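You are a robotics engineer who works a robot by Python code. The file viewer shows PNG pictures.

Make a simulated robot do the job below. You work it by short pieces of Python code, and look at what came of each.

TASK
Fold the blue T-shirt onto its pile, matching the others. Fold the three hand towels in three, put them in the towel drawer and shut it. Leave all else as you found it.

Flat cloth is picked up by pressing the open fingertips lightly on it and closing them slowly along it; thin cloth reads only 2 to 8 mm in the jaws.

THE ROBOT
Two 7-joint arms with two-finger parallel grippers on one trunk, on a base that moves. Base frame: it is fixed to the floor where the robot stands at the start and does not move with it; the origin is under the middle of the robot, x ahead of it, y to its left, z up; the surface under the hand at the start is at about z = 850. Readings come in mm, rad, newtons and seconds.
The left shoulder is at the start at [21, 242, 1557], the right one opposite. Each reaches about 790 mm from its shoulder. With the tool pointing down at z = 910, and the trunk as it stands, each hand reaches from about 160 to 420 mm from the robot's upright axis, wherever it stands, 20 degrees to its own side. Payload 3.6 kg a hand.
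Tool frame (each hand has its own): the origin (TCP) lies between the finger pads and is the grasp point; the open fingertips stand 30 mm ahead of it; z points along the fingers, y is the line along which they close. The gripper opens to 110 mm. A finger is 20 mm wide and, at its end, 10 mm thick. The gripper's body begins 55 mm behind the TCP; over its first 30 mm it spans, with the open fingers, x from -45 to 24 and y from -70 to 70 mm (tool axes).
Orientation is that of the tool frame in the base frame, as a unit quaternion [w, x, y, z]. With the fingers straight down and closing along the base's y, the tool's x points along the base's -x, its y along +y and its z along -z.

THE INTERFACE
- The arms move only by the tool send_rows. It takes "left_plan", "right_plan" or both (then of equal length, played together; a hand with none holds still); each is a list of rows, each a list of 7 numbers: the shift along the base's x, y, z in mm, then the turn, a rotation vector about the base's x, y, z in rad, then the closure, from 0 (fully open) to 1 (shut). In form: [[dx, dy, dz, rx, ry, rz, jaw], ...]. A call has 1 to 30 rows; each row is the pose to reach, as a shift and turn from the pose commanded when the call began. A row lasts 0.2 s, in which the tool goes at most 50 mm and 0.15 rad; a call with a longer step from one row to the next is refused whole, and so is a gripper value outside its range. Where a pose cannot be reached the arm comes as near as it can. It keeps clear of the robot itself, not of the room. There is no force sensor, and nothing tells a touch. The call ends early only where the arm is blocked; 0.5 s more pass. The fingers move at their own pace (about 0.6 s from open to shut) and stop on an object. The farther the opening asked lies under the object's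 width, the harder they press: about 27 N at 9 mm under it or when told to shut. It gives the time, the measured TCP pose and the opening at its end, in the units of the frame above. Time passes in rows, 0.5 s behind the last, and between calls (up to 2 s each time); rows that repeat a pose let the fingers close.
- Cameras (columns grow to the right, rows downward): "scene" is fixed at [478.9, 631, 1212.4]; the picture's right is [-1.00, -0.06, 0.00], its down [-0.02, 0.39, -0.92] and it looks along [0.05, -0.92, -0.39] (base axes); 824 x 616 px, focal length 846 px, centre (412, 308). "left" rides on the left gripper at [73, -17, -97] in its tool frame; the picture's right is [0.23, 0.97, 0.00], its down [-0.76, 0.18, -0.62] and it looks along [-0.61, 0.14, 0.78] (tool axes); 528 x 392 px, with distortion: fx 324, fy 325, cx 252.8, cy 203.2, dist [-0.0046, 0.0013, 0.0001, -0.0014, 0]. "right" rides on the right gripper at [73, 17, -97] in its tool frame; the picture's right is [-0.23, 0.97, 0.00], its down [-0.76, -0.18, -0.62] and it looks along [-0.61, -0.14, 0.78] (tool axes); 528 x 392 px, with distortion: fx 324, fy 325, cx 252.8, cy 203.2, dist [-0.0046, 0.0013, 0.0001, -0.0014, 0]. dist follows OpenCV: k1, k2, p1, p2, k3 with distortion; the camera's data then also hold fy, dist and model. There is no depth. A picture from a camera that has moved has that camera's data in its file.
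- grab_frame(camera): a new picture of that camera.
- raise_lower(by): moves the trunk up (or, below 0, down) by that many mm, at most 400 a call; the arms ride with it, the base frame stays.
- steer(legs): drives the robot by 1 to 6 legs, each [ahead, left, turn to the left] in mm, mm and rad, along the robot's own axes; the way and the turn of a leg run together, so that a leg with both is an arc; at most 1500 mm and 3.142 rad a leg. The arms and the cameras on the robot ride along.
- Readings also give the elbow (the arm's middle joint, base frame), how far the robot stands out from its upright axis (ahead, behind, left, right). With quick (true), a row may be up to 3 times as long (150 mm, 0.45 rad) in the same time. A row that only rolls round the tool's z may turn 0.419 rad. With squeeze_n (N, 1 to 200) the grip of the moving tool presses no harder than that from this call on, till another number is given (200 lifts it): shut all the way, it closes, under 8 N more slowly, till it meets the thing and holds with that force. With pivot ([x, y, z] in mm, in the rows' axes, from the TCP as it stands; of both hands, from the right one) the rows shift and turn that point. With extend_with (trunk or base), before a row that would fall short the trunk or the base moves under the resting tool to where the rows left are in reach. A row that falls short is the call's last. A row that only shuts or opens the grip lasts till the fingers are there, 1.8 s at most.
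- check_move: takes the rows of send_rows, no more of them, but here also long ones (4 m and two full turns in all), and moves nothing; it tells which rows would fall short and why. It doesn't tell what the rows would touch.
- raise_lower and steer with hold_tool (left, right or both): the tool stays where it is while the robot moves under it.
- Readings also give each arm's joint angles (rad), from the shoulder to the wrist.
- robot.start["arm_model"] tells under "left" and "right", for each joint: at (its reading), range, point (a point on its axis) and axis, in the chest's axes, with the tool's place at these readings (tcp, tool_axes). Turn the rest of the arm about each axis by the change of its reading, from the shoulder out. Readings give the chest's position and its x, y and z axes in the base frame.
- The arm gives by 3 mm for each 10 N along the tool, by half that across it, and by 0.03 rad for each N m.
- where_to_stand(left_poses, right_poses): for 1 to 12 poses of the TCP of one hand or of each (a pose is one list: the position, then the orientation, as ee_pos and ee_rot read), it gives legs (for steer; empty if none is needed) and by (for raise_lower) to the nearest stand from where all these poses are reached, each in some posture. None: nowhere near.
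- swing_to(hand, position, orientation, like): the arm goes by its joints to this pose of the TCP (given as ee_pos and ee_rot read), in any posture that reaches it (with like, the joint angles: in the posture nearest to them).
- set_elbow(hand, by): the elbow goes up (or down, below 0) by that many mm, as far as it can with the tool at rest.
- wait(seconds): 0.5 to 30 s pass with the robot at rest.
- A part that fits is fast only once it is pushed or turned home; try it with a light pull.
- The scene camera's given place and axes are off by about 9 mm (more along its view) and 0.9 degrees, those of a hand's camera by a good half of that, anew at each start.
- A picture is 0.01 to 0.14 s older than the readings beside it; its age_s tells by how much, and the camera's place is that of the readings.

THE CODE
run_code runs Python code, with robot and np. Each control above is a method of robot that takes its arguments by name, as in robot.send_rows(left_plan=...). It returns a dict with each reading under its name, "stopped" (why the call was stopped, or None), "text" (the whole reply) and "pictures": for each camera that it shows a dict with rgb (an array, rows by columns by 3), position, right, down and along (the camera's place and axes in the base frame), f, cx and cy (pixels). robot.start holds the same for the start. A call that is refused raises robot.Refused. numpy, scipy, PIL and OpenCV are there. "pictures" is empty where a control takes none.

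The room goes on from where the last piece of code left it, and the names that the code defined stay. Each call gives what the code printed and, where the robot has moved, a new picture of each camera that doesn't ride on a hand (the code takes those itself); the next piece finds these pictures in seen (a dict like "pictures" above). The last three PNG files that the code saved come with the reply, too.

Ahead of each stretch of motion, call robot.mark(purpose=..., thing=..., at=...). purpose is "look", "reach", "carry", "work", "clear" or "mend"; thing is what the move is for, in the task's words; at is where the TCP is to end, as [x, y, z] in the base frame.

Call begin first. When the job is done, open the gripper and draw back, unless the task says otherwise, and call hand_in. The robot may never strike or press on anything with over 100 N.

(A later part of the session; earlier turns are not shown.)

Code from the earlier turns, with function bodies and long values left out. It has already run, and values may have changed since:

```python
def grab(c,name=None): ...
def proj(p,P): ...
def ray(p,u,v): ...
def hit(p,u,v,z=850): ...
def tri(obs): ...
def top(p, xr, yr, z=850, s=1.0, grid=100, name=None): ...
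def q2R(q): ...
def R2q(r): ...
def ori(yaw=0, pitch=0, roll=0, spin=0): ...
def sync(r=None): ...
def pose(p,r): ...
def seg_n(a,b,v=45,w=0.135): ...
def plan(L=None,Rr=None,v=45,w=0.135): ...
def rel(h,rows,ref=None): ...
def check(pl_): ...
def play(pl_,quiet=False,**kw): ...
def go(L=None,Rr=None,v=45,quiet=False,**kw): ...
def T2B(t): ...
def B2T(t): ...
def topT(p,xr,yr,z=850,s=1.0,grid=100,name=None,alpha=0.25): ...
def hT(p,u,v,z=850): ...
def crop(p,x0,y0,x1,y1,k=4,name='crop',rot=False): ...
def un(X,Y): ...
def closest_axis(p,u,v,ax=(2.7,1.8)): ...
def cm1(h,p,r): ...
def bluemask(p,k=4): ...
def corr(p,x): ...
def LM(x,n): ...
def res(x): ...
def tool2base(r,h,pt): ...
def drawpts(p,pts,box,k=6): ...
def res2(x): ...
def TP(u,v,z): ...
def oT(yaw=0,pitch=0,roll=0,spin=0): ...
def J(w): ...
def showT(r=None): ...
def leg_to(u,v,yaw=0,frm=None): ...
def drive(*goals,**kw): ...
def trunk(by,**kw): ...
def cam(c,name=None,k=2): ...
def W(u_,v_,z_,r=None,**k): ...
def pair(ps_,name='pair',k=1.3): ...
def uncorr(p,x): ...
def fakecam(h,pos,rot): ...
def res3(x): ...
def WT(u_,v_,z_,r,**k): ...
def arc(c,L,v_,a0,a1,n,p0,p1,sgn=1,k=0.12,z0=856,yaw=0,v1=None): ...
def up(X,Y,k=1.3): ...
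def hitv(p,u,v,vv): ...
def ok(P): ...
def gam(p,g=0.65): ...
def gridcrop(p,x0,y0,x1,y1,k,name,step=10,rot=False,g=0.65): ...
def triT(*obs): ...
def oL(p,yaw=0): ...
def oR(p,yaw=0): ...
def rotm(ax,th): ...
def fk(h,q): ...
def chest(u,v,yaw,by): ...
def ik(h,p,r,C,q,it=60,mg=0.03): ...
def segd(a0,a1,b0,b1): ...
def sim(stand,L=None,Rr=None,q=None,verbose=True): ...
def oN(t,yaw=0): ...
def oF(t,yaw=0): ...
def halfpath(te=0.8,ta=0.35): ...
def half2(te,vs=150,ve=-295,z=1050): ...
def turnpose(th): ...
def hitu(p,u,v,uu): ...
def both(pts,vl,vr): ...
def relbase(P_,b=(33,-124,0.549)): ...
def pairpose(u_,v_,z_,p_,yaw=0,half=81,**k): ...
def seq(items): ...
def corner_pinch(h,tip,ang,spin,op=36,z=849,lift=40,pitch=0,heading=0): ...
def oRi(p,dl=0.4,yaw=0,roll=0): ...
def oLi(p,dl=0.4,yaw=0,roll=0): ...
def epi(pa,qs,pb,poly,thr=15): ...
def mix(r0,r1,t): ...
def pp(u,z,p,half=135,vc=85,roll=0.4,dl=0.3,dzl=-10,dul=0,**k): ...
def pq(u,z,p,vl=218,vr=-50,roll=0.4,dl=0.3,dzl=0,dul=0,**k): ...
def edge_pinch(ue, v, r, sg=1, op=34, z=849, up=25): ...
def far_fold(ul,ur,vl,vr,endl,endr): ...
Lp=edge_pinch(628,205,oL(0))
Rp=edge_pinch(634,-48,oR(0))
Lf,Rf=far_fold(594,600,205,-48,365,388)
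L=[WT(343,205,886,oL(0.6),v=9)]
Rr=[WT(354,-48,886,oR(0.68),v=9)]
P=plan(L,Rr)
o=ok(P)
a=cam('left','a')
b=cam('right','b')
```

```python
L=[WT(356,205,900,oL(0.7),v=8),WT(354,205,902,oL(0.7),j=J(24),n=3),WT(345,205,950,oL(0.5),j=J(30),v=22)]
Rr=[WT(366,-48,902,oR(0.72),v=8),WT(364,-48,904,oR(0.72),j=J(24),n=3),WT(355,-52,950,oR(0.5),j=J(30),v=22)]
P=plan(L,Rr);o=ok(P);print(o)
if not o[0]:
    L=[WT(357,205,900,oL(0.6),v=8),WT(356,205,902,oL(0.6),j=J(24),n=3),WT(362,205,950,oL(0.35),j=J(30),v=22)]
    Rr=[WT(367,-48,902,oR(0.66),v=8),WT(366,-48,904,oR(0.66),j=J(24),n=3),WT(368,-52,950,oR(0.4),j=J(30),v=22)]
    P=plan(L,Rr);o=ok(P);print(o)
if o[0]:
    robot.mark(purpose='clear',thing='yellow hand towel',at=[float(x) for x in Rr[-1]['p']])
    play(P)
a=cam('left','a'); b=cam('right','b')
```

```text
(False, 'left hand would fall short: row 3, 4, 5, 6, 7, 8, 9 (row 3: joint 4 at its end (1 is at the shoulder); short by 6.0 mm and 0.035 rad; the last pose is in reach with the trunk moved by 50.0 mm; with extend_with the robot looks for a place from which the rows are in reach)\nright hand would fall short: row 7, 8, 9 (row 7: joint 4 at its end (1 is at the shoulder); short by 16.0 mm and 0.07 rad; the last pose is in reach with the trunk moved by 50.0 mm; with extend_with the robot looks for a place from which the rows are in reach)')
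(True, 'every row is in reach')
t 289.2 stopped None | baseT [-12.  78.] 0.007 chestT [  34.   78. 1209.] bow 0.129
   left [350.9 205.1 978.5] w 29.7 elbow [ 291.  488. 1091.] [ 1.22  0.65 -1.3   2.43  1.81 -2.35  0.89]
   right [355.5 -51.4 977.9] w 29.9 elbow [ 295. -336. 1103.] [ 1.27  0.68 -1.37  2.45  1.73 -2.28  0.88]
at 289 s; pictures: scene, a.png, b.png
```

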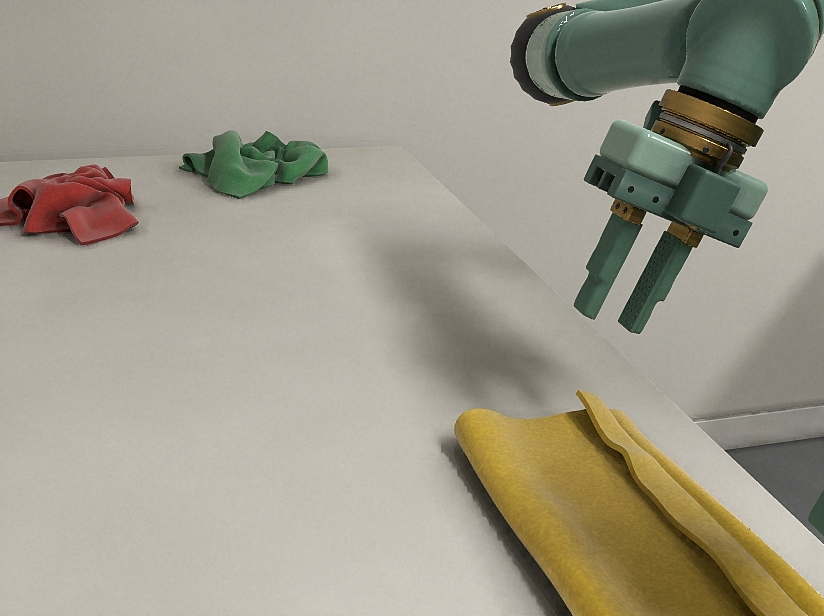

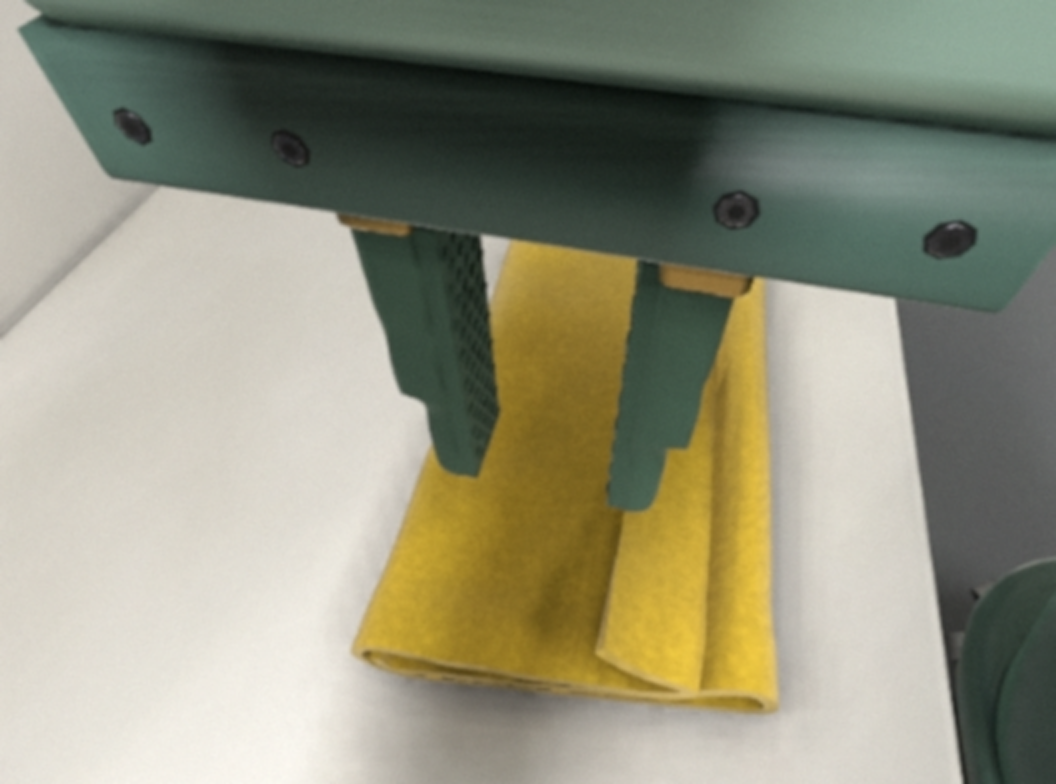

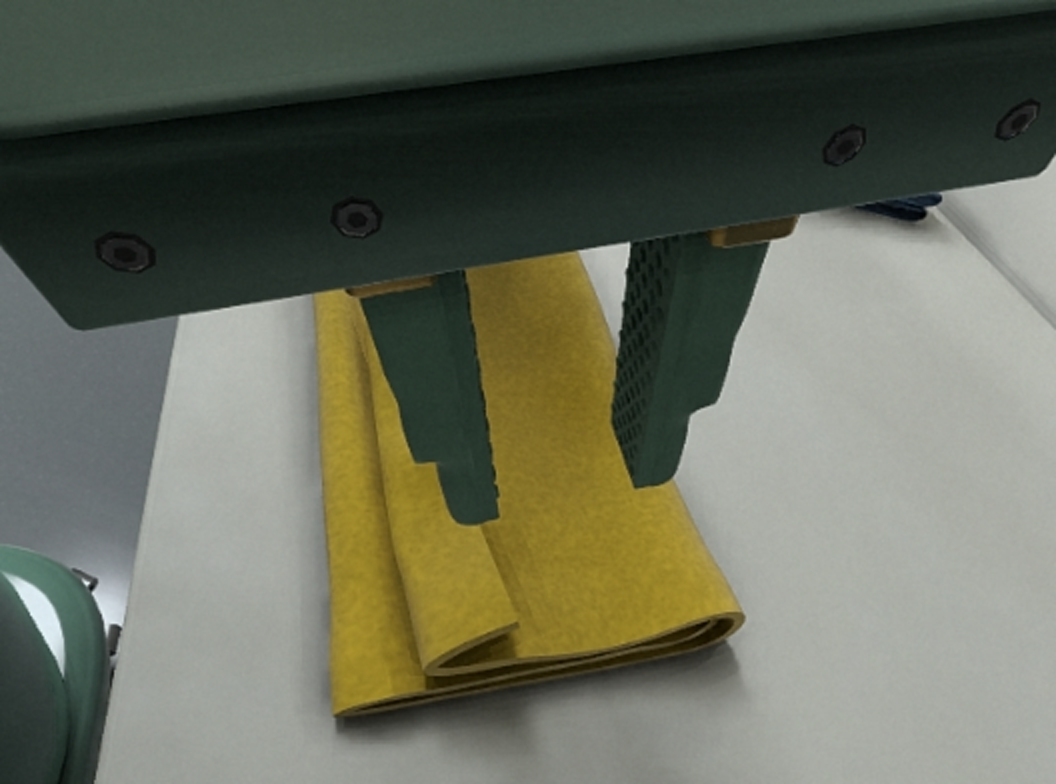

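```python
a=cam('left','a'); b=cam('right','b');sc=cam('scene');crop(sc,420,360,824,616,3,'sc0');
```

```text
at 289 s; pictures: a.png, b.png, sc0.png
```

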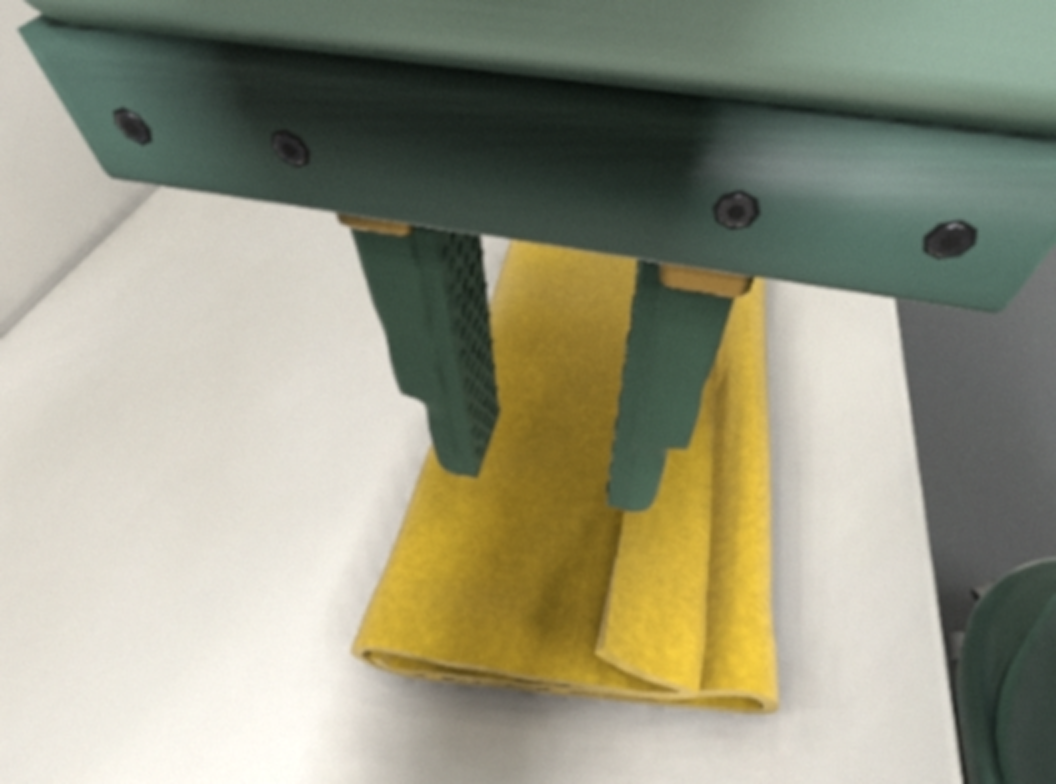

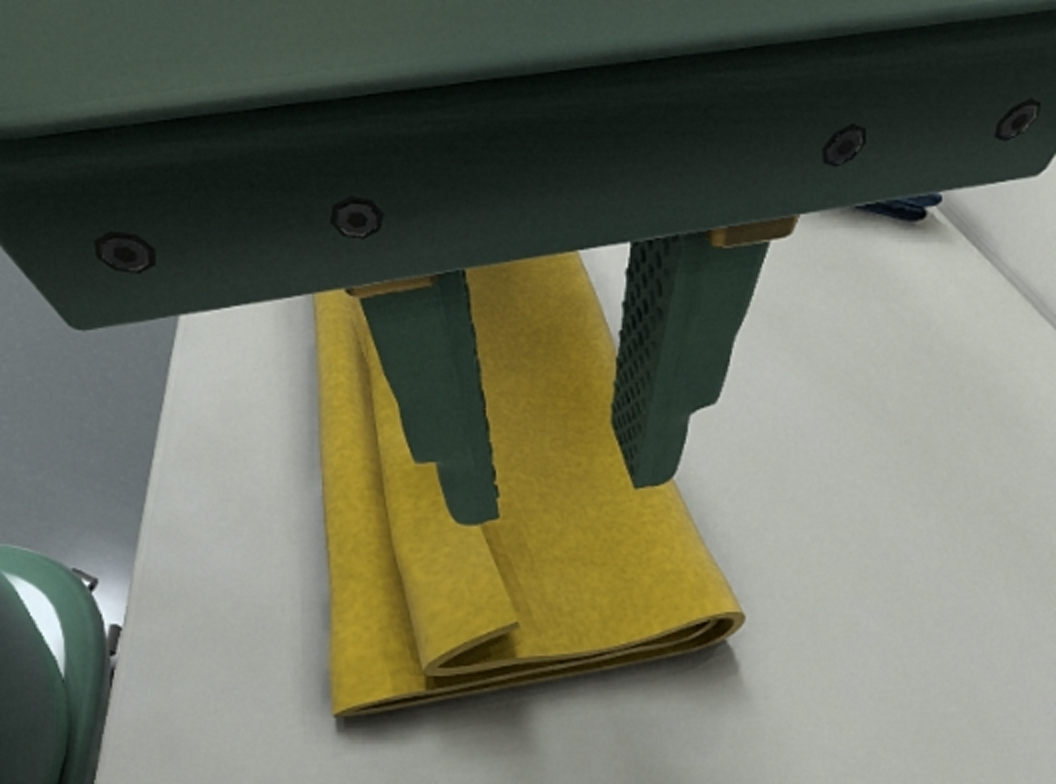

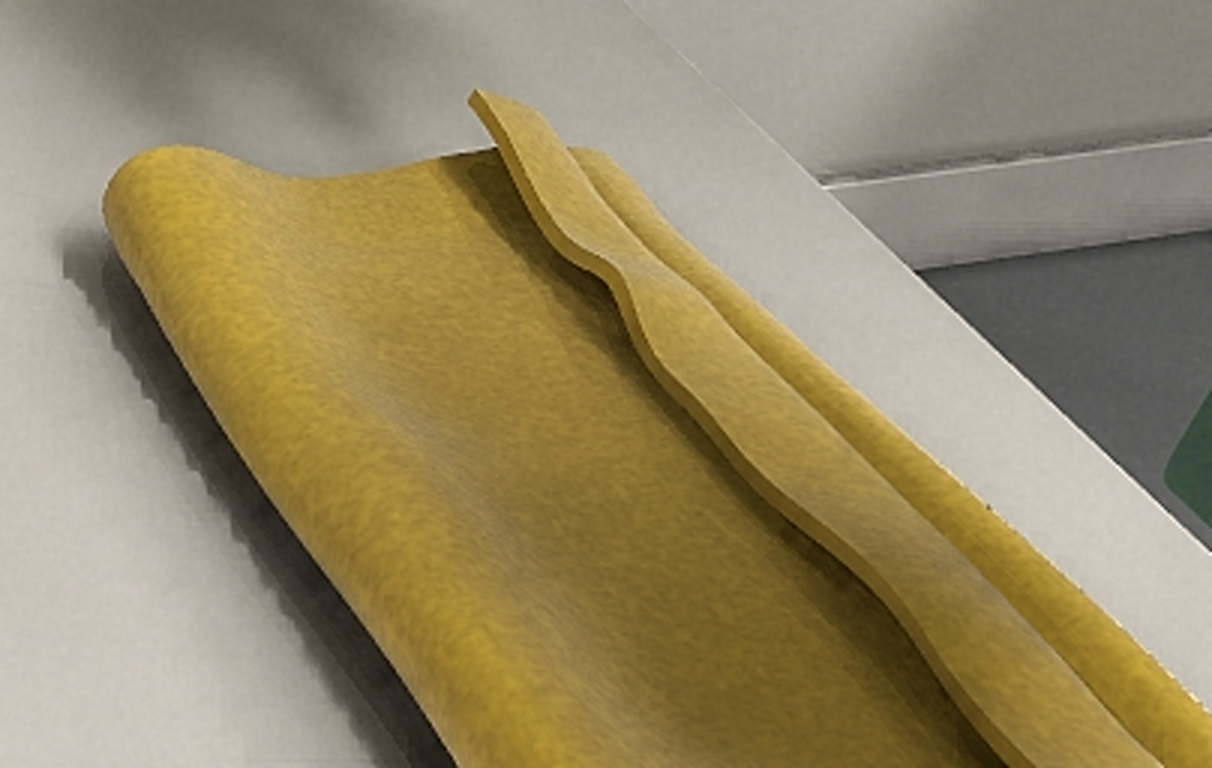

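```python
print('lip corner R',triT((b,*un(518,624)),(sc,577.7,391.7)))
for nm,q in [('hinge',(423,668)),('lip',(518,624)),('flap',(520,660)),('farfold',(745,620)),('top',(720,612)),('near',(335,715))]: print('R',nm,hitv(b,*un(*q),-72))
for nm,q in [('hinge',(699,690)),('lip',(598,652)),('flap',(560,682)),('farfold',(353,652)),('near',(777,708))]: print('L',nm,hitv(a,*un(*q),229))
for q in [(600,265),(660,370),(790,505),(870,570),(1000,755)]:
    print([hT(sc,420+q[0]/3,360+q[1]/3,z).tolist() for z in (880,890)])
```

```text
lip corner R (array([376., -62., 888.]), [[-0.2, -0.1], [0.2, 0.1]])
R hinge [345. -72. 890.]
R lip [363. -72. 917.]
R flap [374. -72. 887.]
R farfold [449. -72. 900.]
R top [432. -72. 910.]
R near [327. -72. 856.]
L hinge [334. 229. 868.]
L lip [358. 229. 890.]
L flap [382. 229. 854.]
L farfold [470. 229. 850.]
L near [313. 229. 862.]
[[373.6, 5.9, 880.0], [381.8, 19.7, 890.0]]
[[380.0, 47.0, 880.0], [387.9, 59.4, 890.0]]
[[376.6, 95.3, 880.0], [384.6, 106.3, 890.0]]
[[371.8, 116.8, 880.0], [380.0, 127.2, 890.0]]
[[376.8, 166.5, 880.0], [384.8, 175.3, 890.0]]
at 289 s; pictures: none, as the robot has not moved
```

```python
def both(pts,vl,vr,dl=0,dr=0):
    L=[];Rr=[]
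    for u_,z_,p_,k in pts:
        L.append(WT(u_+dl,vl,z_,oL(p_),**k));Rr.append(WT(u_+dr,vr,z_,oR(p_),**k))
    return L,Rr
L,Rr=both([(408,900,-0.2,dict(j=1,v=25)),(402,871,-0.25,dict(v=15)),(386,873,-0.25,dict(v=10)),(375,882,-0.25,dict(v=10)),(361,888,-0.25,dict(v=10)),(333,885,-0.2,dict(v=12)),(331,869,-0.15,dict(v=10)),(340,935,0,dict(v=25))],168,-8,-5,3)
P=plan(L,Rr);o=ok(P);print(o,len(P['left']))
if o[0]:
    robot.mark(purpose='mend',thing='yellow hand towel',at=[float(x) for x in Rr[-2]['p']])
    play(P)
a=cam('left','a'); b=cam('right','b')
```

```text
(True, 'every row is in reach') 21
t 293.9 stopped None | baseT [-12.  78.] 0.007 chestT [  35.   78. 1208.] bow 0.13
   left [333.8 167.9 965.9] w 0.0 elbow [ 316.  450. 1097.] [ 1.29  0.52 -1.32  2.21  2.11 -2.27  0.86]
   right [342.   -8.2 966. ] w 0.0 elbow [ 324. -294. 1112.] [ 1.35  0.52 -1.38  2.18  2.09 -2.18  0.8 ]
at 294 s; pictures: scene, a.png, b.png
```

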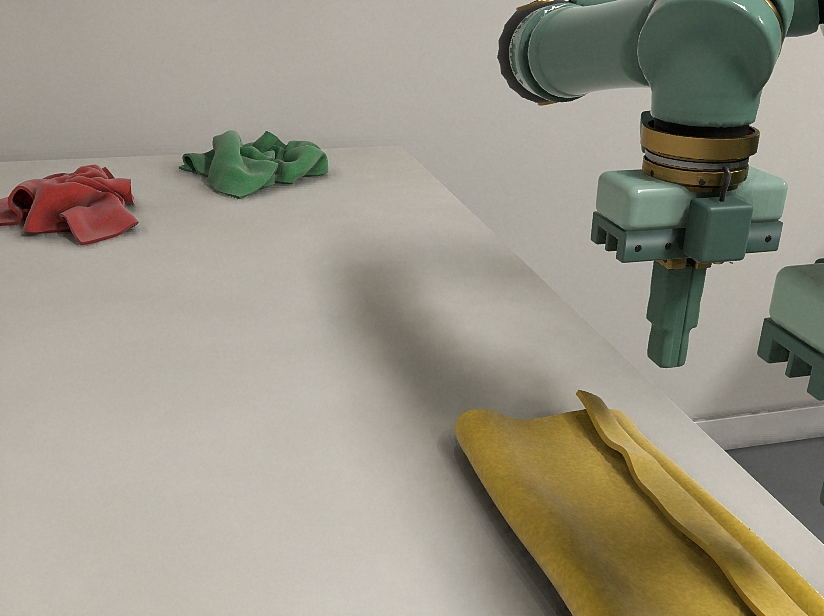

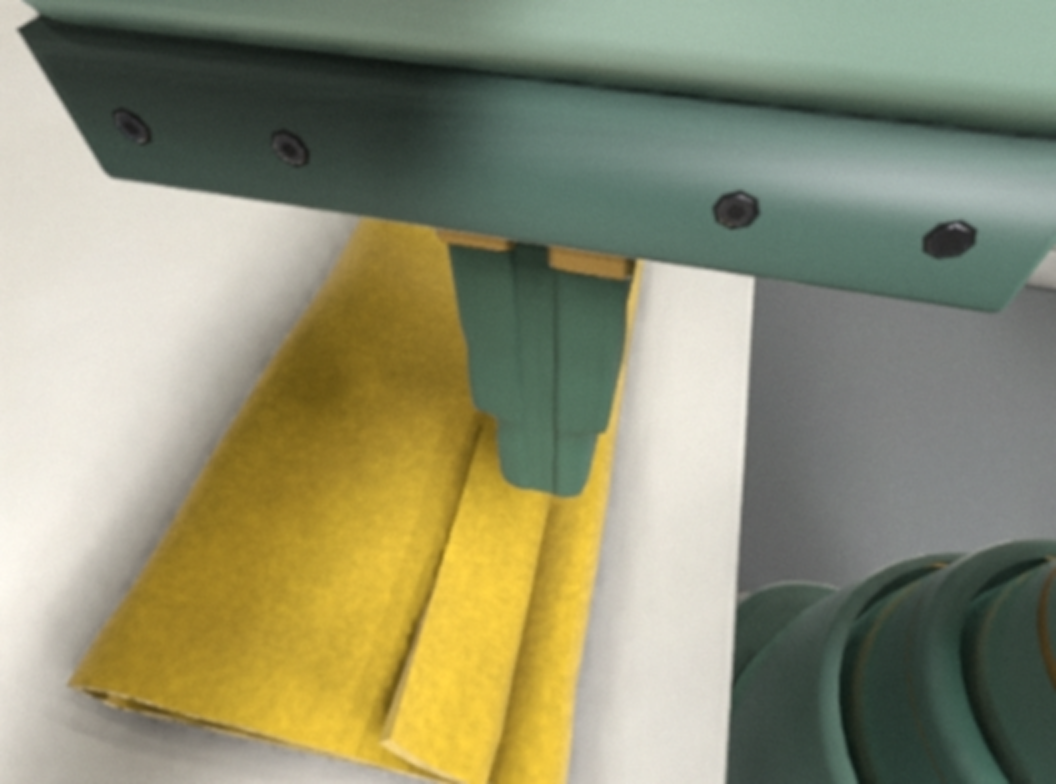

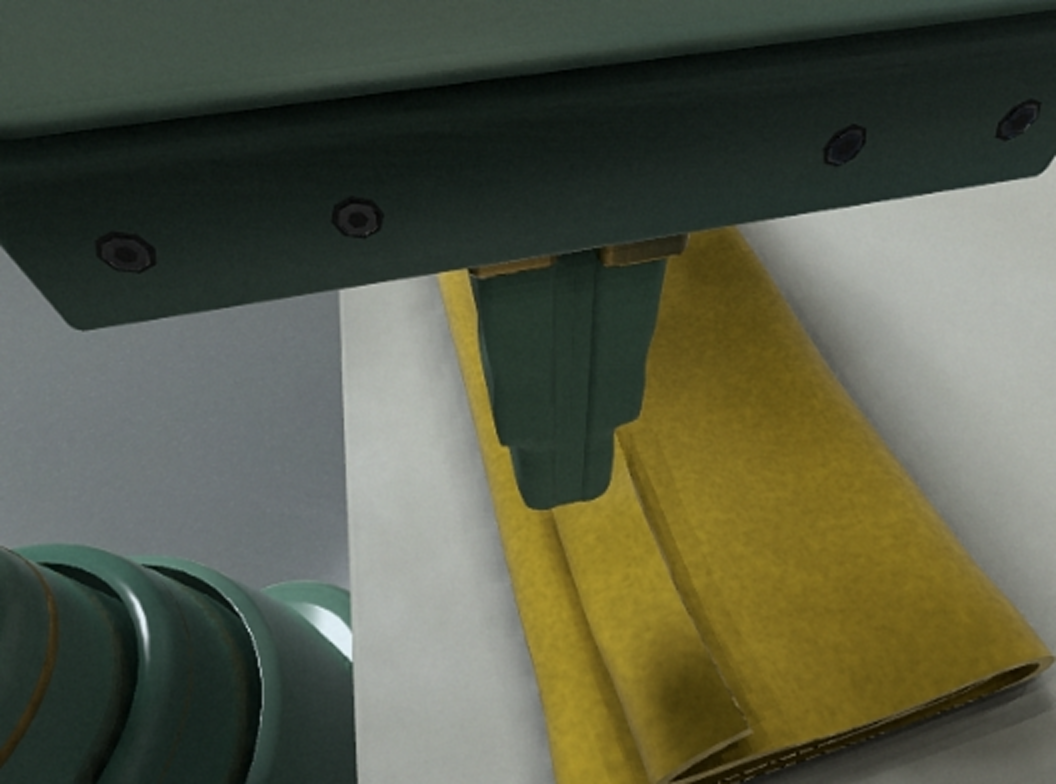

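```python
sc=cam('scene')
lip_sc=[(420+x/3,360+y/3) for x,y in [(473,95),(510,175),(550,240),(600,270),(615,290),(640,350),(700,425),(790,510),(870,575),(925,655),(1000,755)]]
print('right cam');epi(b,[un(*q) for q in [(750,733),(722,680),(690,620),(660,540),(635,480),(618,430)]],sc,lip_sc,8)
print('left cam');epi(a,[un(*q) for q in [(386,741),(402,685),(425,620),(450,540),(470,460),(483,418)]],sc,lip_sc,8)
gridcrop(a,240,0,400,200,5,'ga',10,True);gridcrop(b,110,0,270,200,5,'gb',10,True);
```

```text
right cam
[152.  25.] [(2.8, [377.0, -62.0, 889.0], [578.0, 392.0])]
[166.  51.] [(0.2, [377.0, -49.0, 884.0], [584.0, 405.0])]
[182.  81.] [(0.2, [376.0, -30.0, 877.0], [595.0, 426.0])]
[197. 121.] [(0.2, [375.0, -4.0, 877.0], [611.0, 445.0])]
[210. 151.] [(0.0, [374.0, 19.0, 877.0], [627.0, 462.0])]
[218. 176.] [(0.3, [376.0, 42.0, 874.0], [641.0, 486.0])]
left cam
[334.  21.] []
[326.  49.] []
[315.  81.] []
[302. 121.] []
[292. 161.] [(0.6, [368.0, 136.0, 870.0], [732.0, 583.0])]
[286. 182.] [(0.2, [368.0, 119.0, 873.0], [716.0, 561.0])]
at 294 s; pictures: ga.png, gb.png
```

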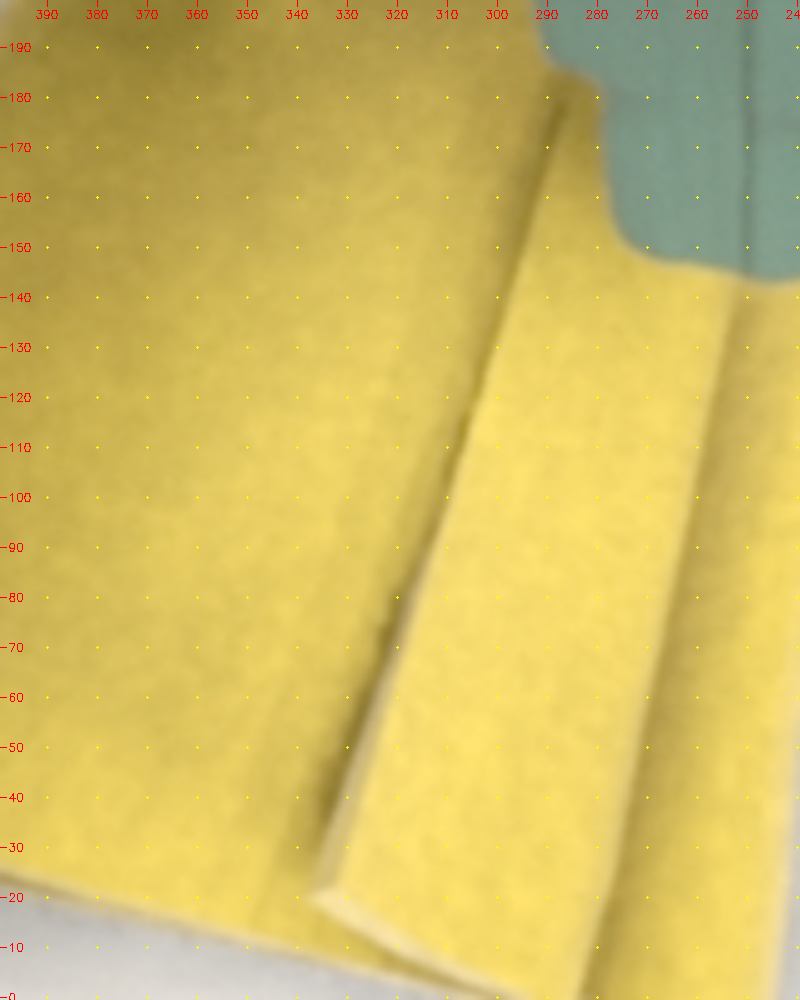

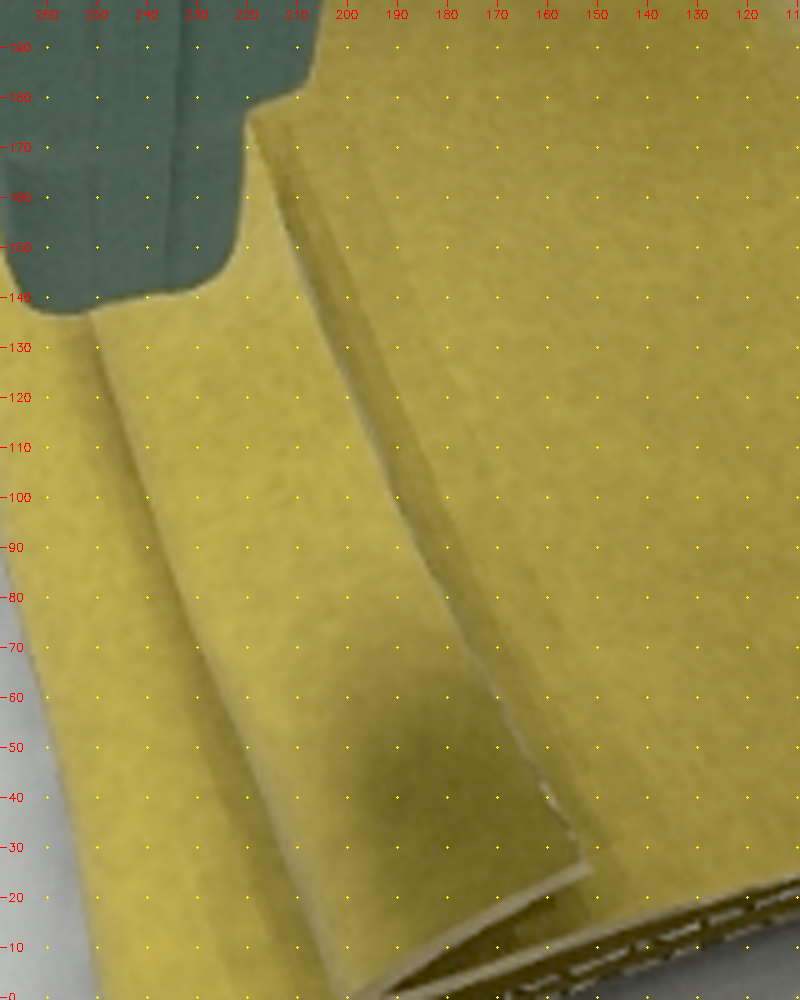

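```python
w0=WT(362,205,950,oL(0.35));o0=B2T(w0['p']+w0['r'].apply([73,-17,-97]));d0=np.array([358,229,890.])-o0
o1=B2T(a['position']);d1=B2T(ray(a,*un(386,741)))
t=np.linalg.lstsq(np.c_[d0,-d1],o1-o0,rcond=None)[0];print(o0+t[0]*d0,o1+t[1]*d1)
print([hitv(a,*un(386,741),v) for v in (220,225,230)])
```

```text
[360.358 226.919 882.632] [360.225 226.864 882.605]
[array([376., 220., 817.]), array([365., 225., 865.]), array([353., 230., 913.])]
at 294 s; pictures: none, as the robot has not moved
```

```python
L,Rr=both([(388,895,-0.25,dict(v=30)),(386,865,-0.25,dict(v=15)),(370,866,-0.25,dict(v=9)),(358,872,-0.25,dict(v=8)),(344,879,-0.25,dict(v=8)),(312,880,-0.2,dict(v=10)),(310,900,-0.1,dict(v=15)),(325,935,0,dict(v=25))],214,-50,0,16)
for w in Rr: w['p']=w['p']+np.array([0,0,2.5])
P=plan(L,Rr);o=ok(P);print(o,len(P['left']))
if o[0]:
    robot.mark(purpose='mend',thing='yellow hand towel',at=[float(x) for x in Rr[-3]['p']])
    play(P)
a=cam('left','a'); b=cam('right','b')
```

```text
(True, 'every row is in reach') 20
t 298.4 stopped None | baseT [-12.  78.] 0.007 chestT [  34.   78. 1209.] bow 0.129
   left [323.9 214.6 965. ] w 0.0 elbow [ 287.  496. 1098.] [ 1.23  0.69 -1.28  2.32  2.11 -2.26  0.78]
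   right [340.  -49.2 968. ] w 0.0 elbow [ 301. -332. 1114.] [ 1.31  0.66 -1.34  2.25  2.1  -2.18  0.73]
at 298 s; pictures: scene, a.png, b.png
```

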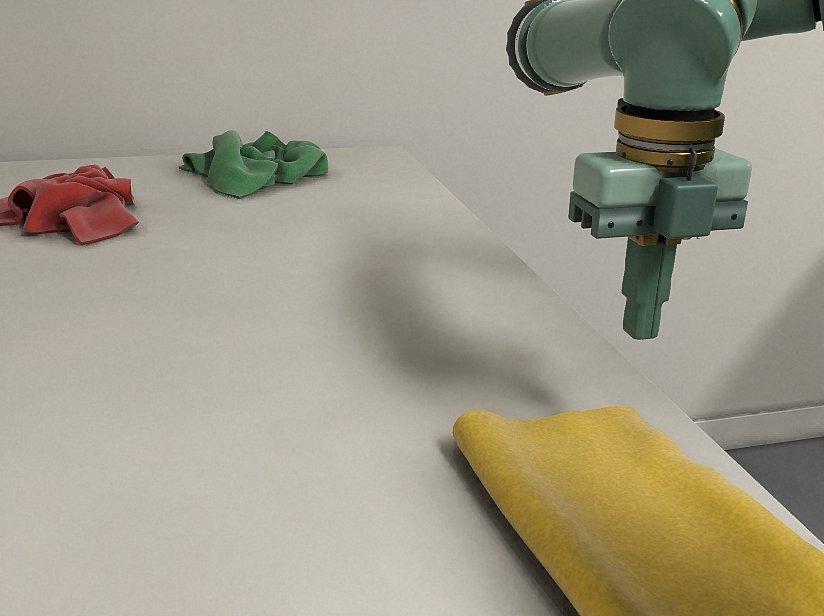

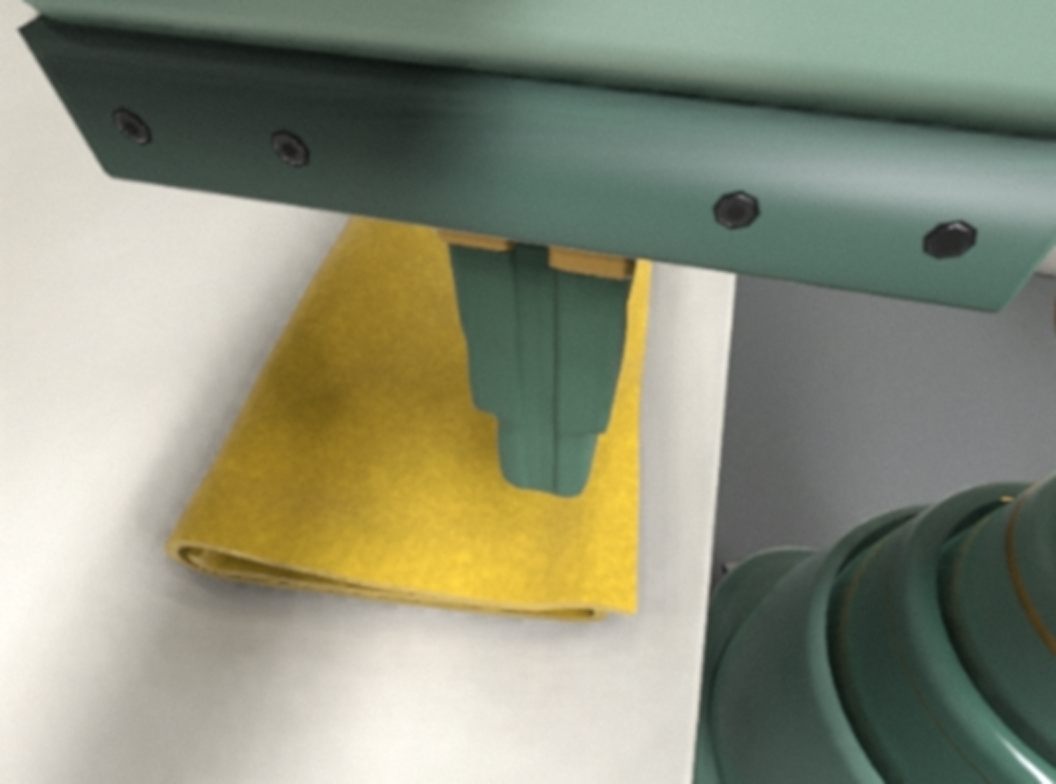

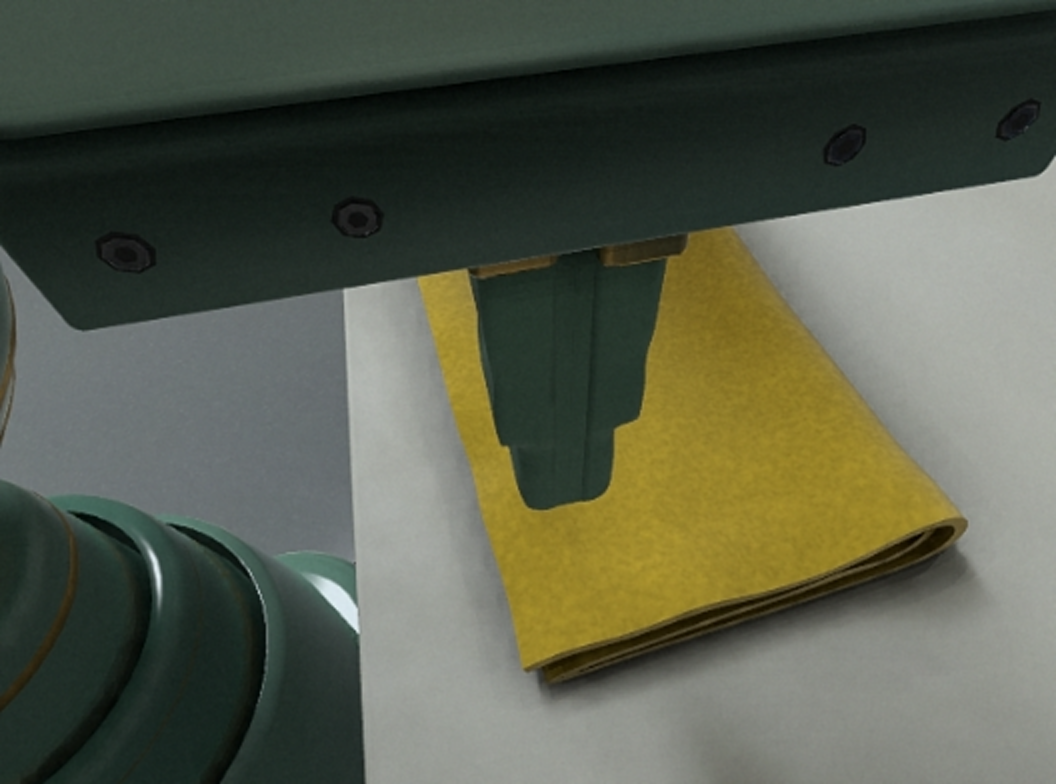

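```python
sc=cam('scene')
print('L far',hT(a,*un(168,547),866),'near fold',hT(a,*un(605,615),858),'top edge',hT(a,*un(637,611),866))
print('R far',hT(b,*un(968,525),866),'near fold',hT(b,*un(547,682),858),'top edge',hT(b,*un(524,668),868))
gridcrop(sc,160,115,345,210,7,'gs',10)
gridcrop(sc,0,150,150,255,7,'gs2',10);
```

```text
L far [445.5 235.1 866. ] near fold [300.8 220.4 858. ] top edge [291.3 219.6 866. ]
R far [482.6 -59.3 866. ] near fold [329.2 -73.1 858. ] top edge [323.  -69.9 868. ]
at 298 s; pictures: gs.png, gs2.png
```

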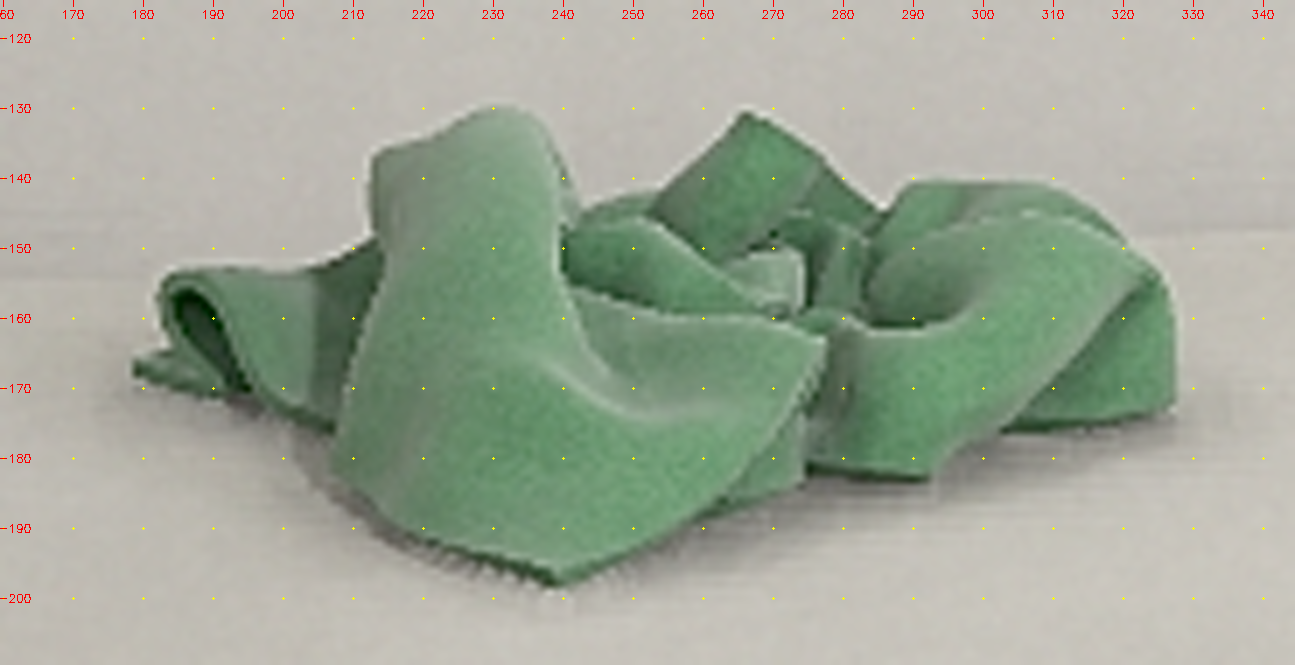

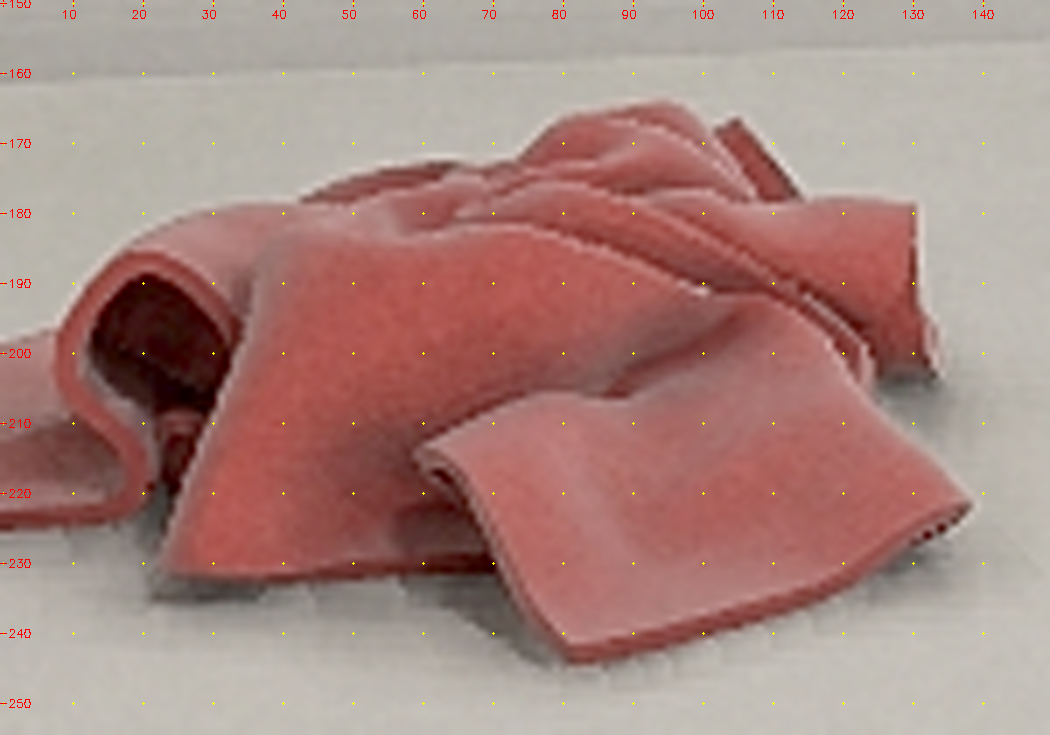

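```python
robot.mark(purpose='reach',thing='green hand towel',at=[float(x) for x in TP(530,-800,1030)])
drive((-15,-560,0))
Rr=[WT(420,-750,1000,oT(0,0.05,0,0.8),j=J(36)),WT(530,-820,1020,oT(0,0.05,0,0),j=J(36))]
L=[WT(360,-400,1000,oL(0.1),j=J(40)),WT(400,-400,1040,oL(0.3),j=J(40))]
P=plan(L,Rr);o=ok(P);print(o)
if o[0]: play(P)
a=cam('left','a'); b=cam('right','b')
```

```text
t 302.2 stopped None | baseT [ -17. -557.] 0.005 chestT [  32. -559. 1209.] bow 0.129
   left [ 321.5 -422.3  965.6] w 0.0 elbow [ 285. -140. 1099.] [ 1.24  0.69 -1.28  2.32  2.11 -2.26  0.78]
   right [ 337.4 -685.6  967.6] w 0.0 elbow [ 299. -967. 1114.] [ 1.31  0.66 -1.34  2.25  2.09 -2.18  0.73]
(True, 'every row is in reach')
t 305.1 stopped None | baseT [ -17. -556.] 0.005 chestT [  31. -558. 1210.] bow 0.128
   left [ 391.  -398.4 1069.1] w 40.0 elbow [ 293. -124. 1164.] [ 1.48  0.74 -1.16  2.3   2.17 -2.33  0.73]
   right [ 528.3 -819.5 1050.2] w 36.4 elbow [ 294. -998. 1200.] [ 1.65  0.78 -1.39  1.55  2.2  -2.07  1.46]
at 305 s; pictures: scene, a.png, b.png
```

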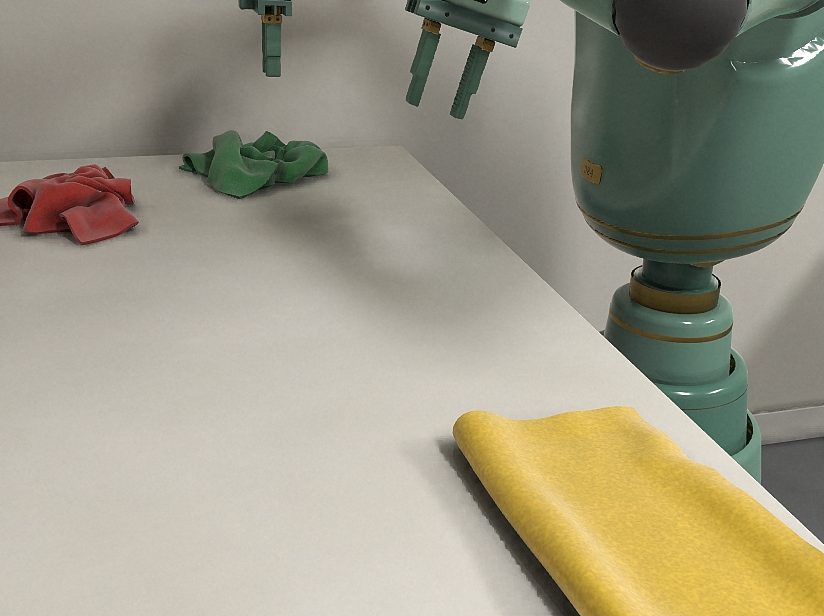

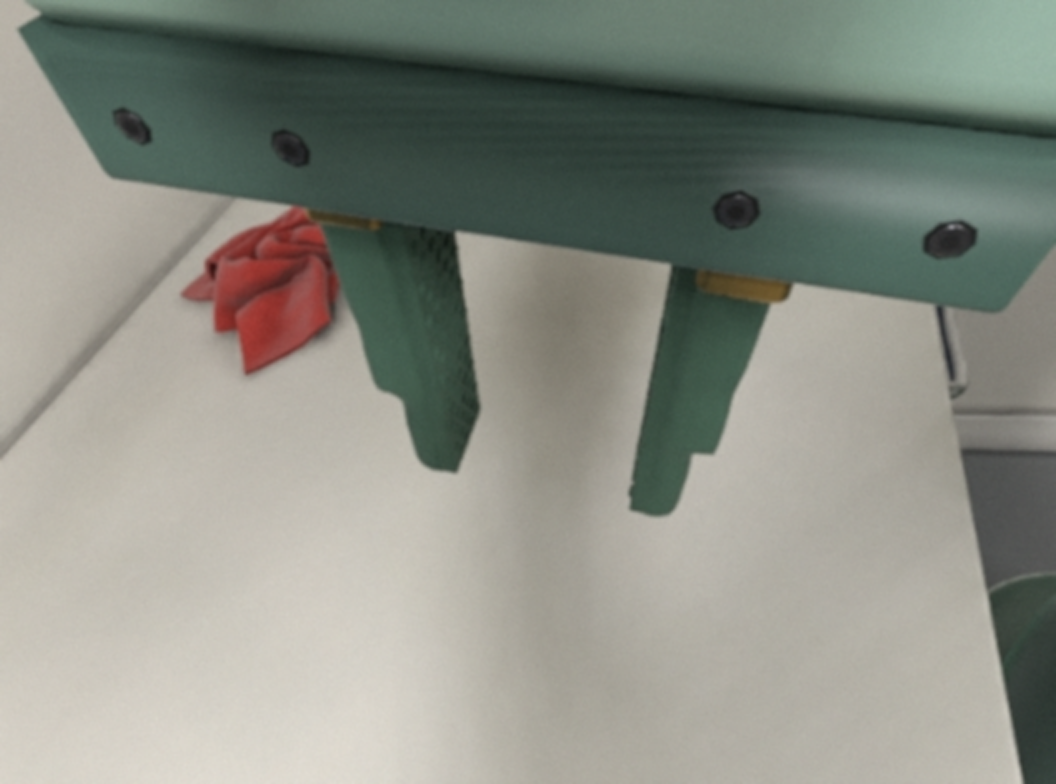

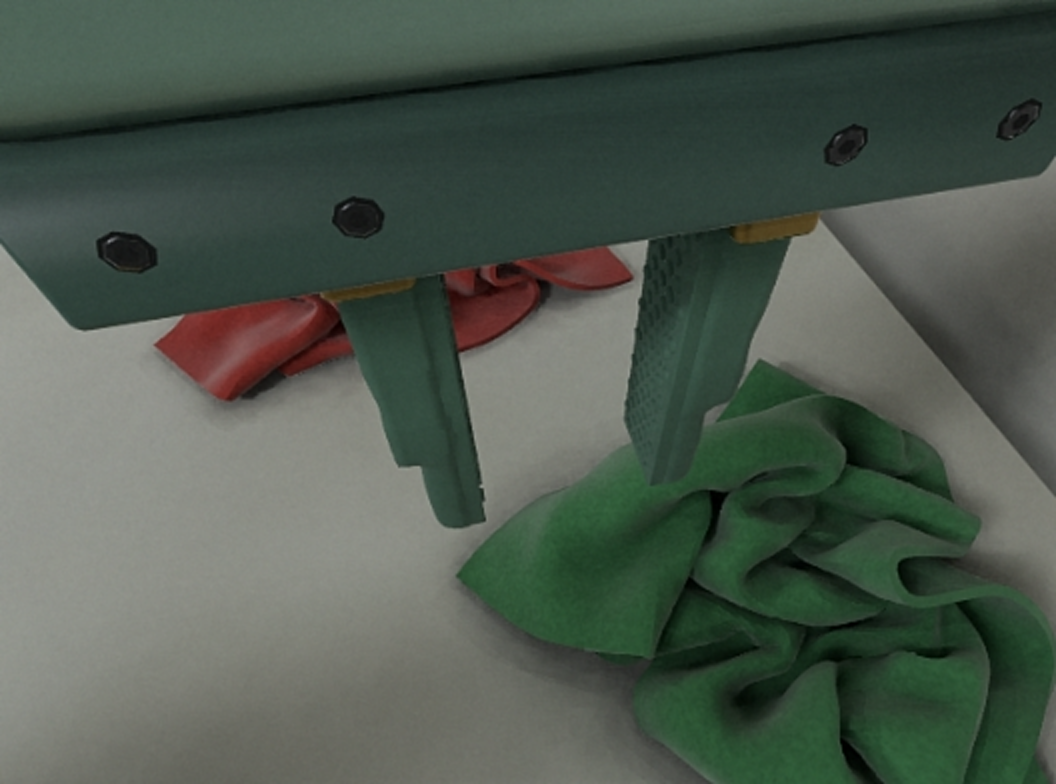

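```python
sc=cam('scene')
print(triT((b,*un(457,576)),(sc,239.5,197)),hT(b,*un(457,576),853))
topT(gam(b,0.55),(400,800),(-1080,-700),853,2.5,50,'top')
print('near edge');epi(b,[un(*q) for q in [(480,598),(520,625),(560,643),(610,652),(652,657)]],sc,[(239.5,197),(250,192),(260,187),(268,177),(277,163)],8)
print('far edge');epi(b,[un(*q) for q in [(480,550),(510,520),(540,497),(560,490)]],sc,[(239.5,197),(228,194),(218,191),(210,185),(207,180)],8)
gridcrop(b,0,0,330,230,4,'gb',20,True,0.55);
```

```text
(array([ 591., -779.,  852.]), [[-0.0, -0.8], [-0.5, -0.2]]) [ 591.5 -778.9  853. ]
near edge
[287.  92.] []
[267.  79.] []
[247.  70.] []
[222.  65.] [(0.0, [532.0, -838.0, 878.0], [274.0, 168.0])]
[201.  63.] [(0.4, [526.0, -853.0, 881.0], [277.0, 163.0])]
far edge
[287. 116.] [(0.1, [603.0, -792.0, 852.0], [231.0, 195.0])]
[272. 131.] [(0.0, [615.0, -810.0, 852.0], [221.0, 192.0])]
[257. 143.] [(0.0, [624.0, -828.0, 853.0], [215.0, 189.0])]
[247. 146.] [(0.1, [627.0, -839.0, 852.0], [213.0, 187.0])]
at 305 s; pictures: top.png, gb.png
```

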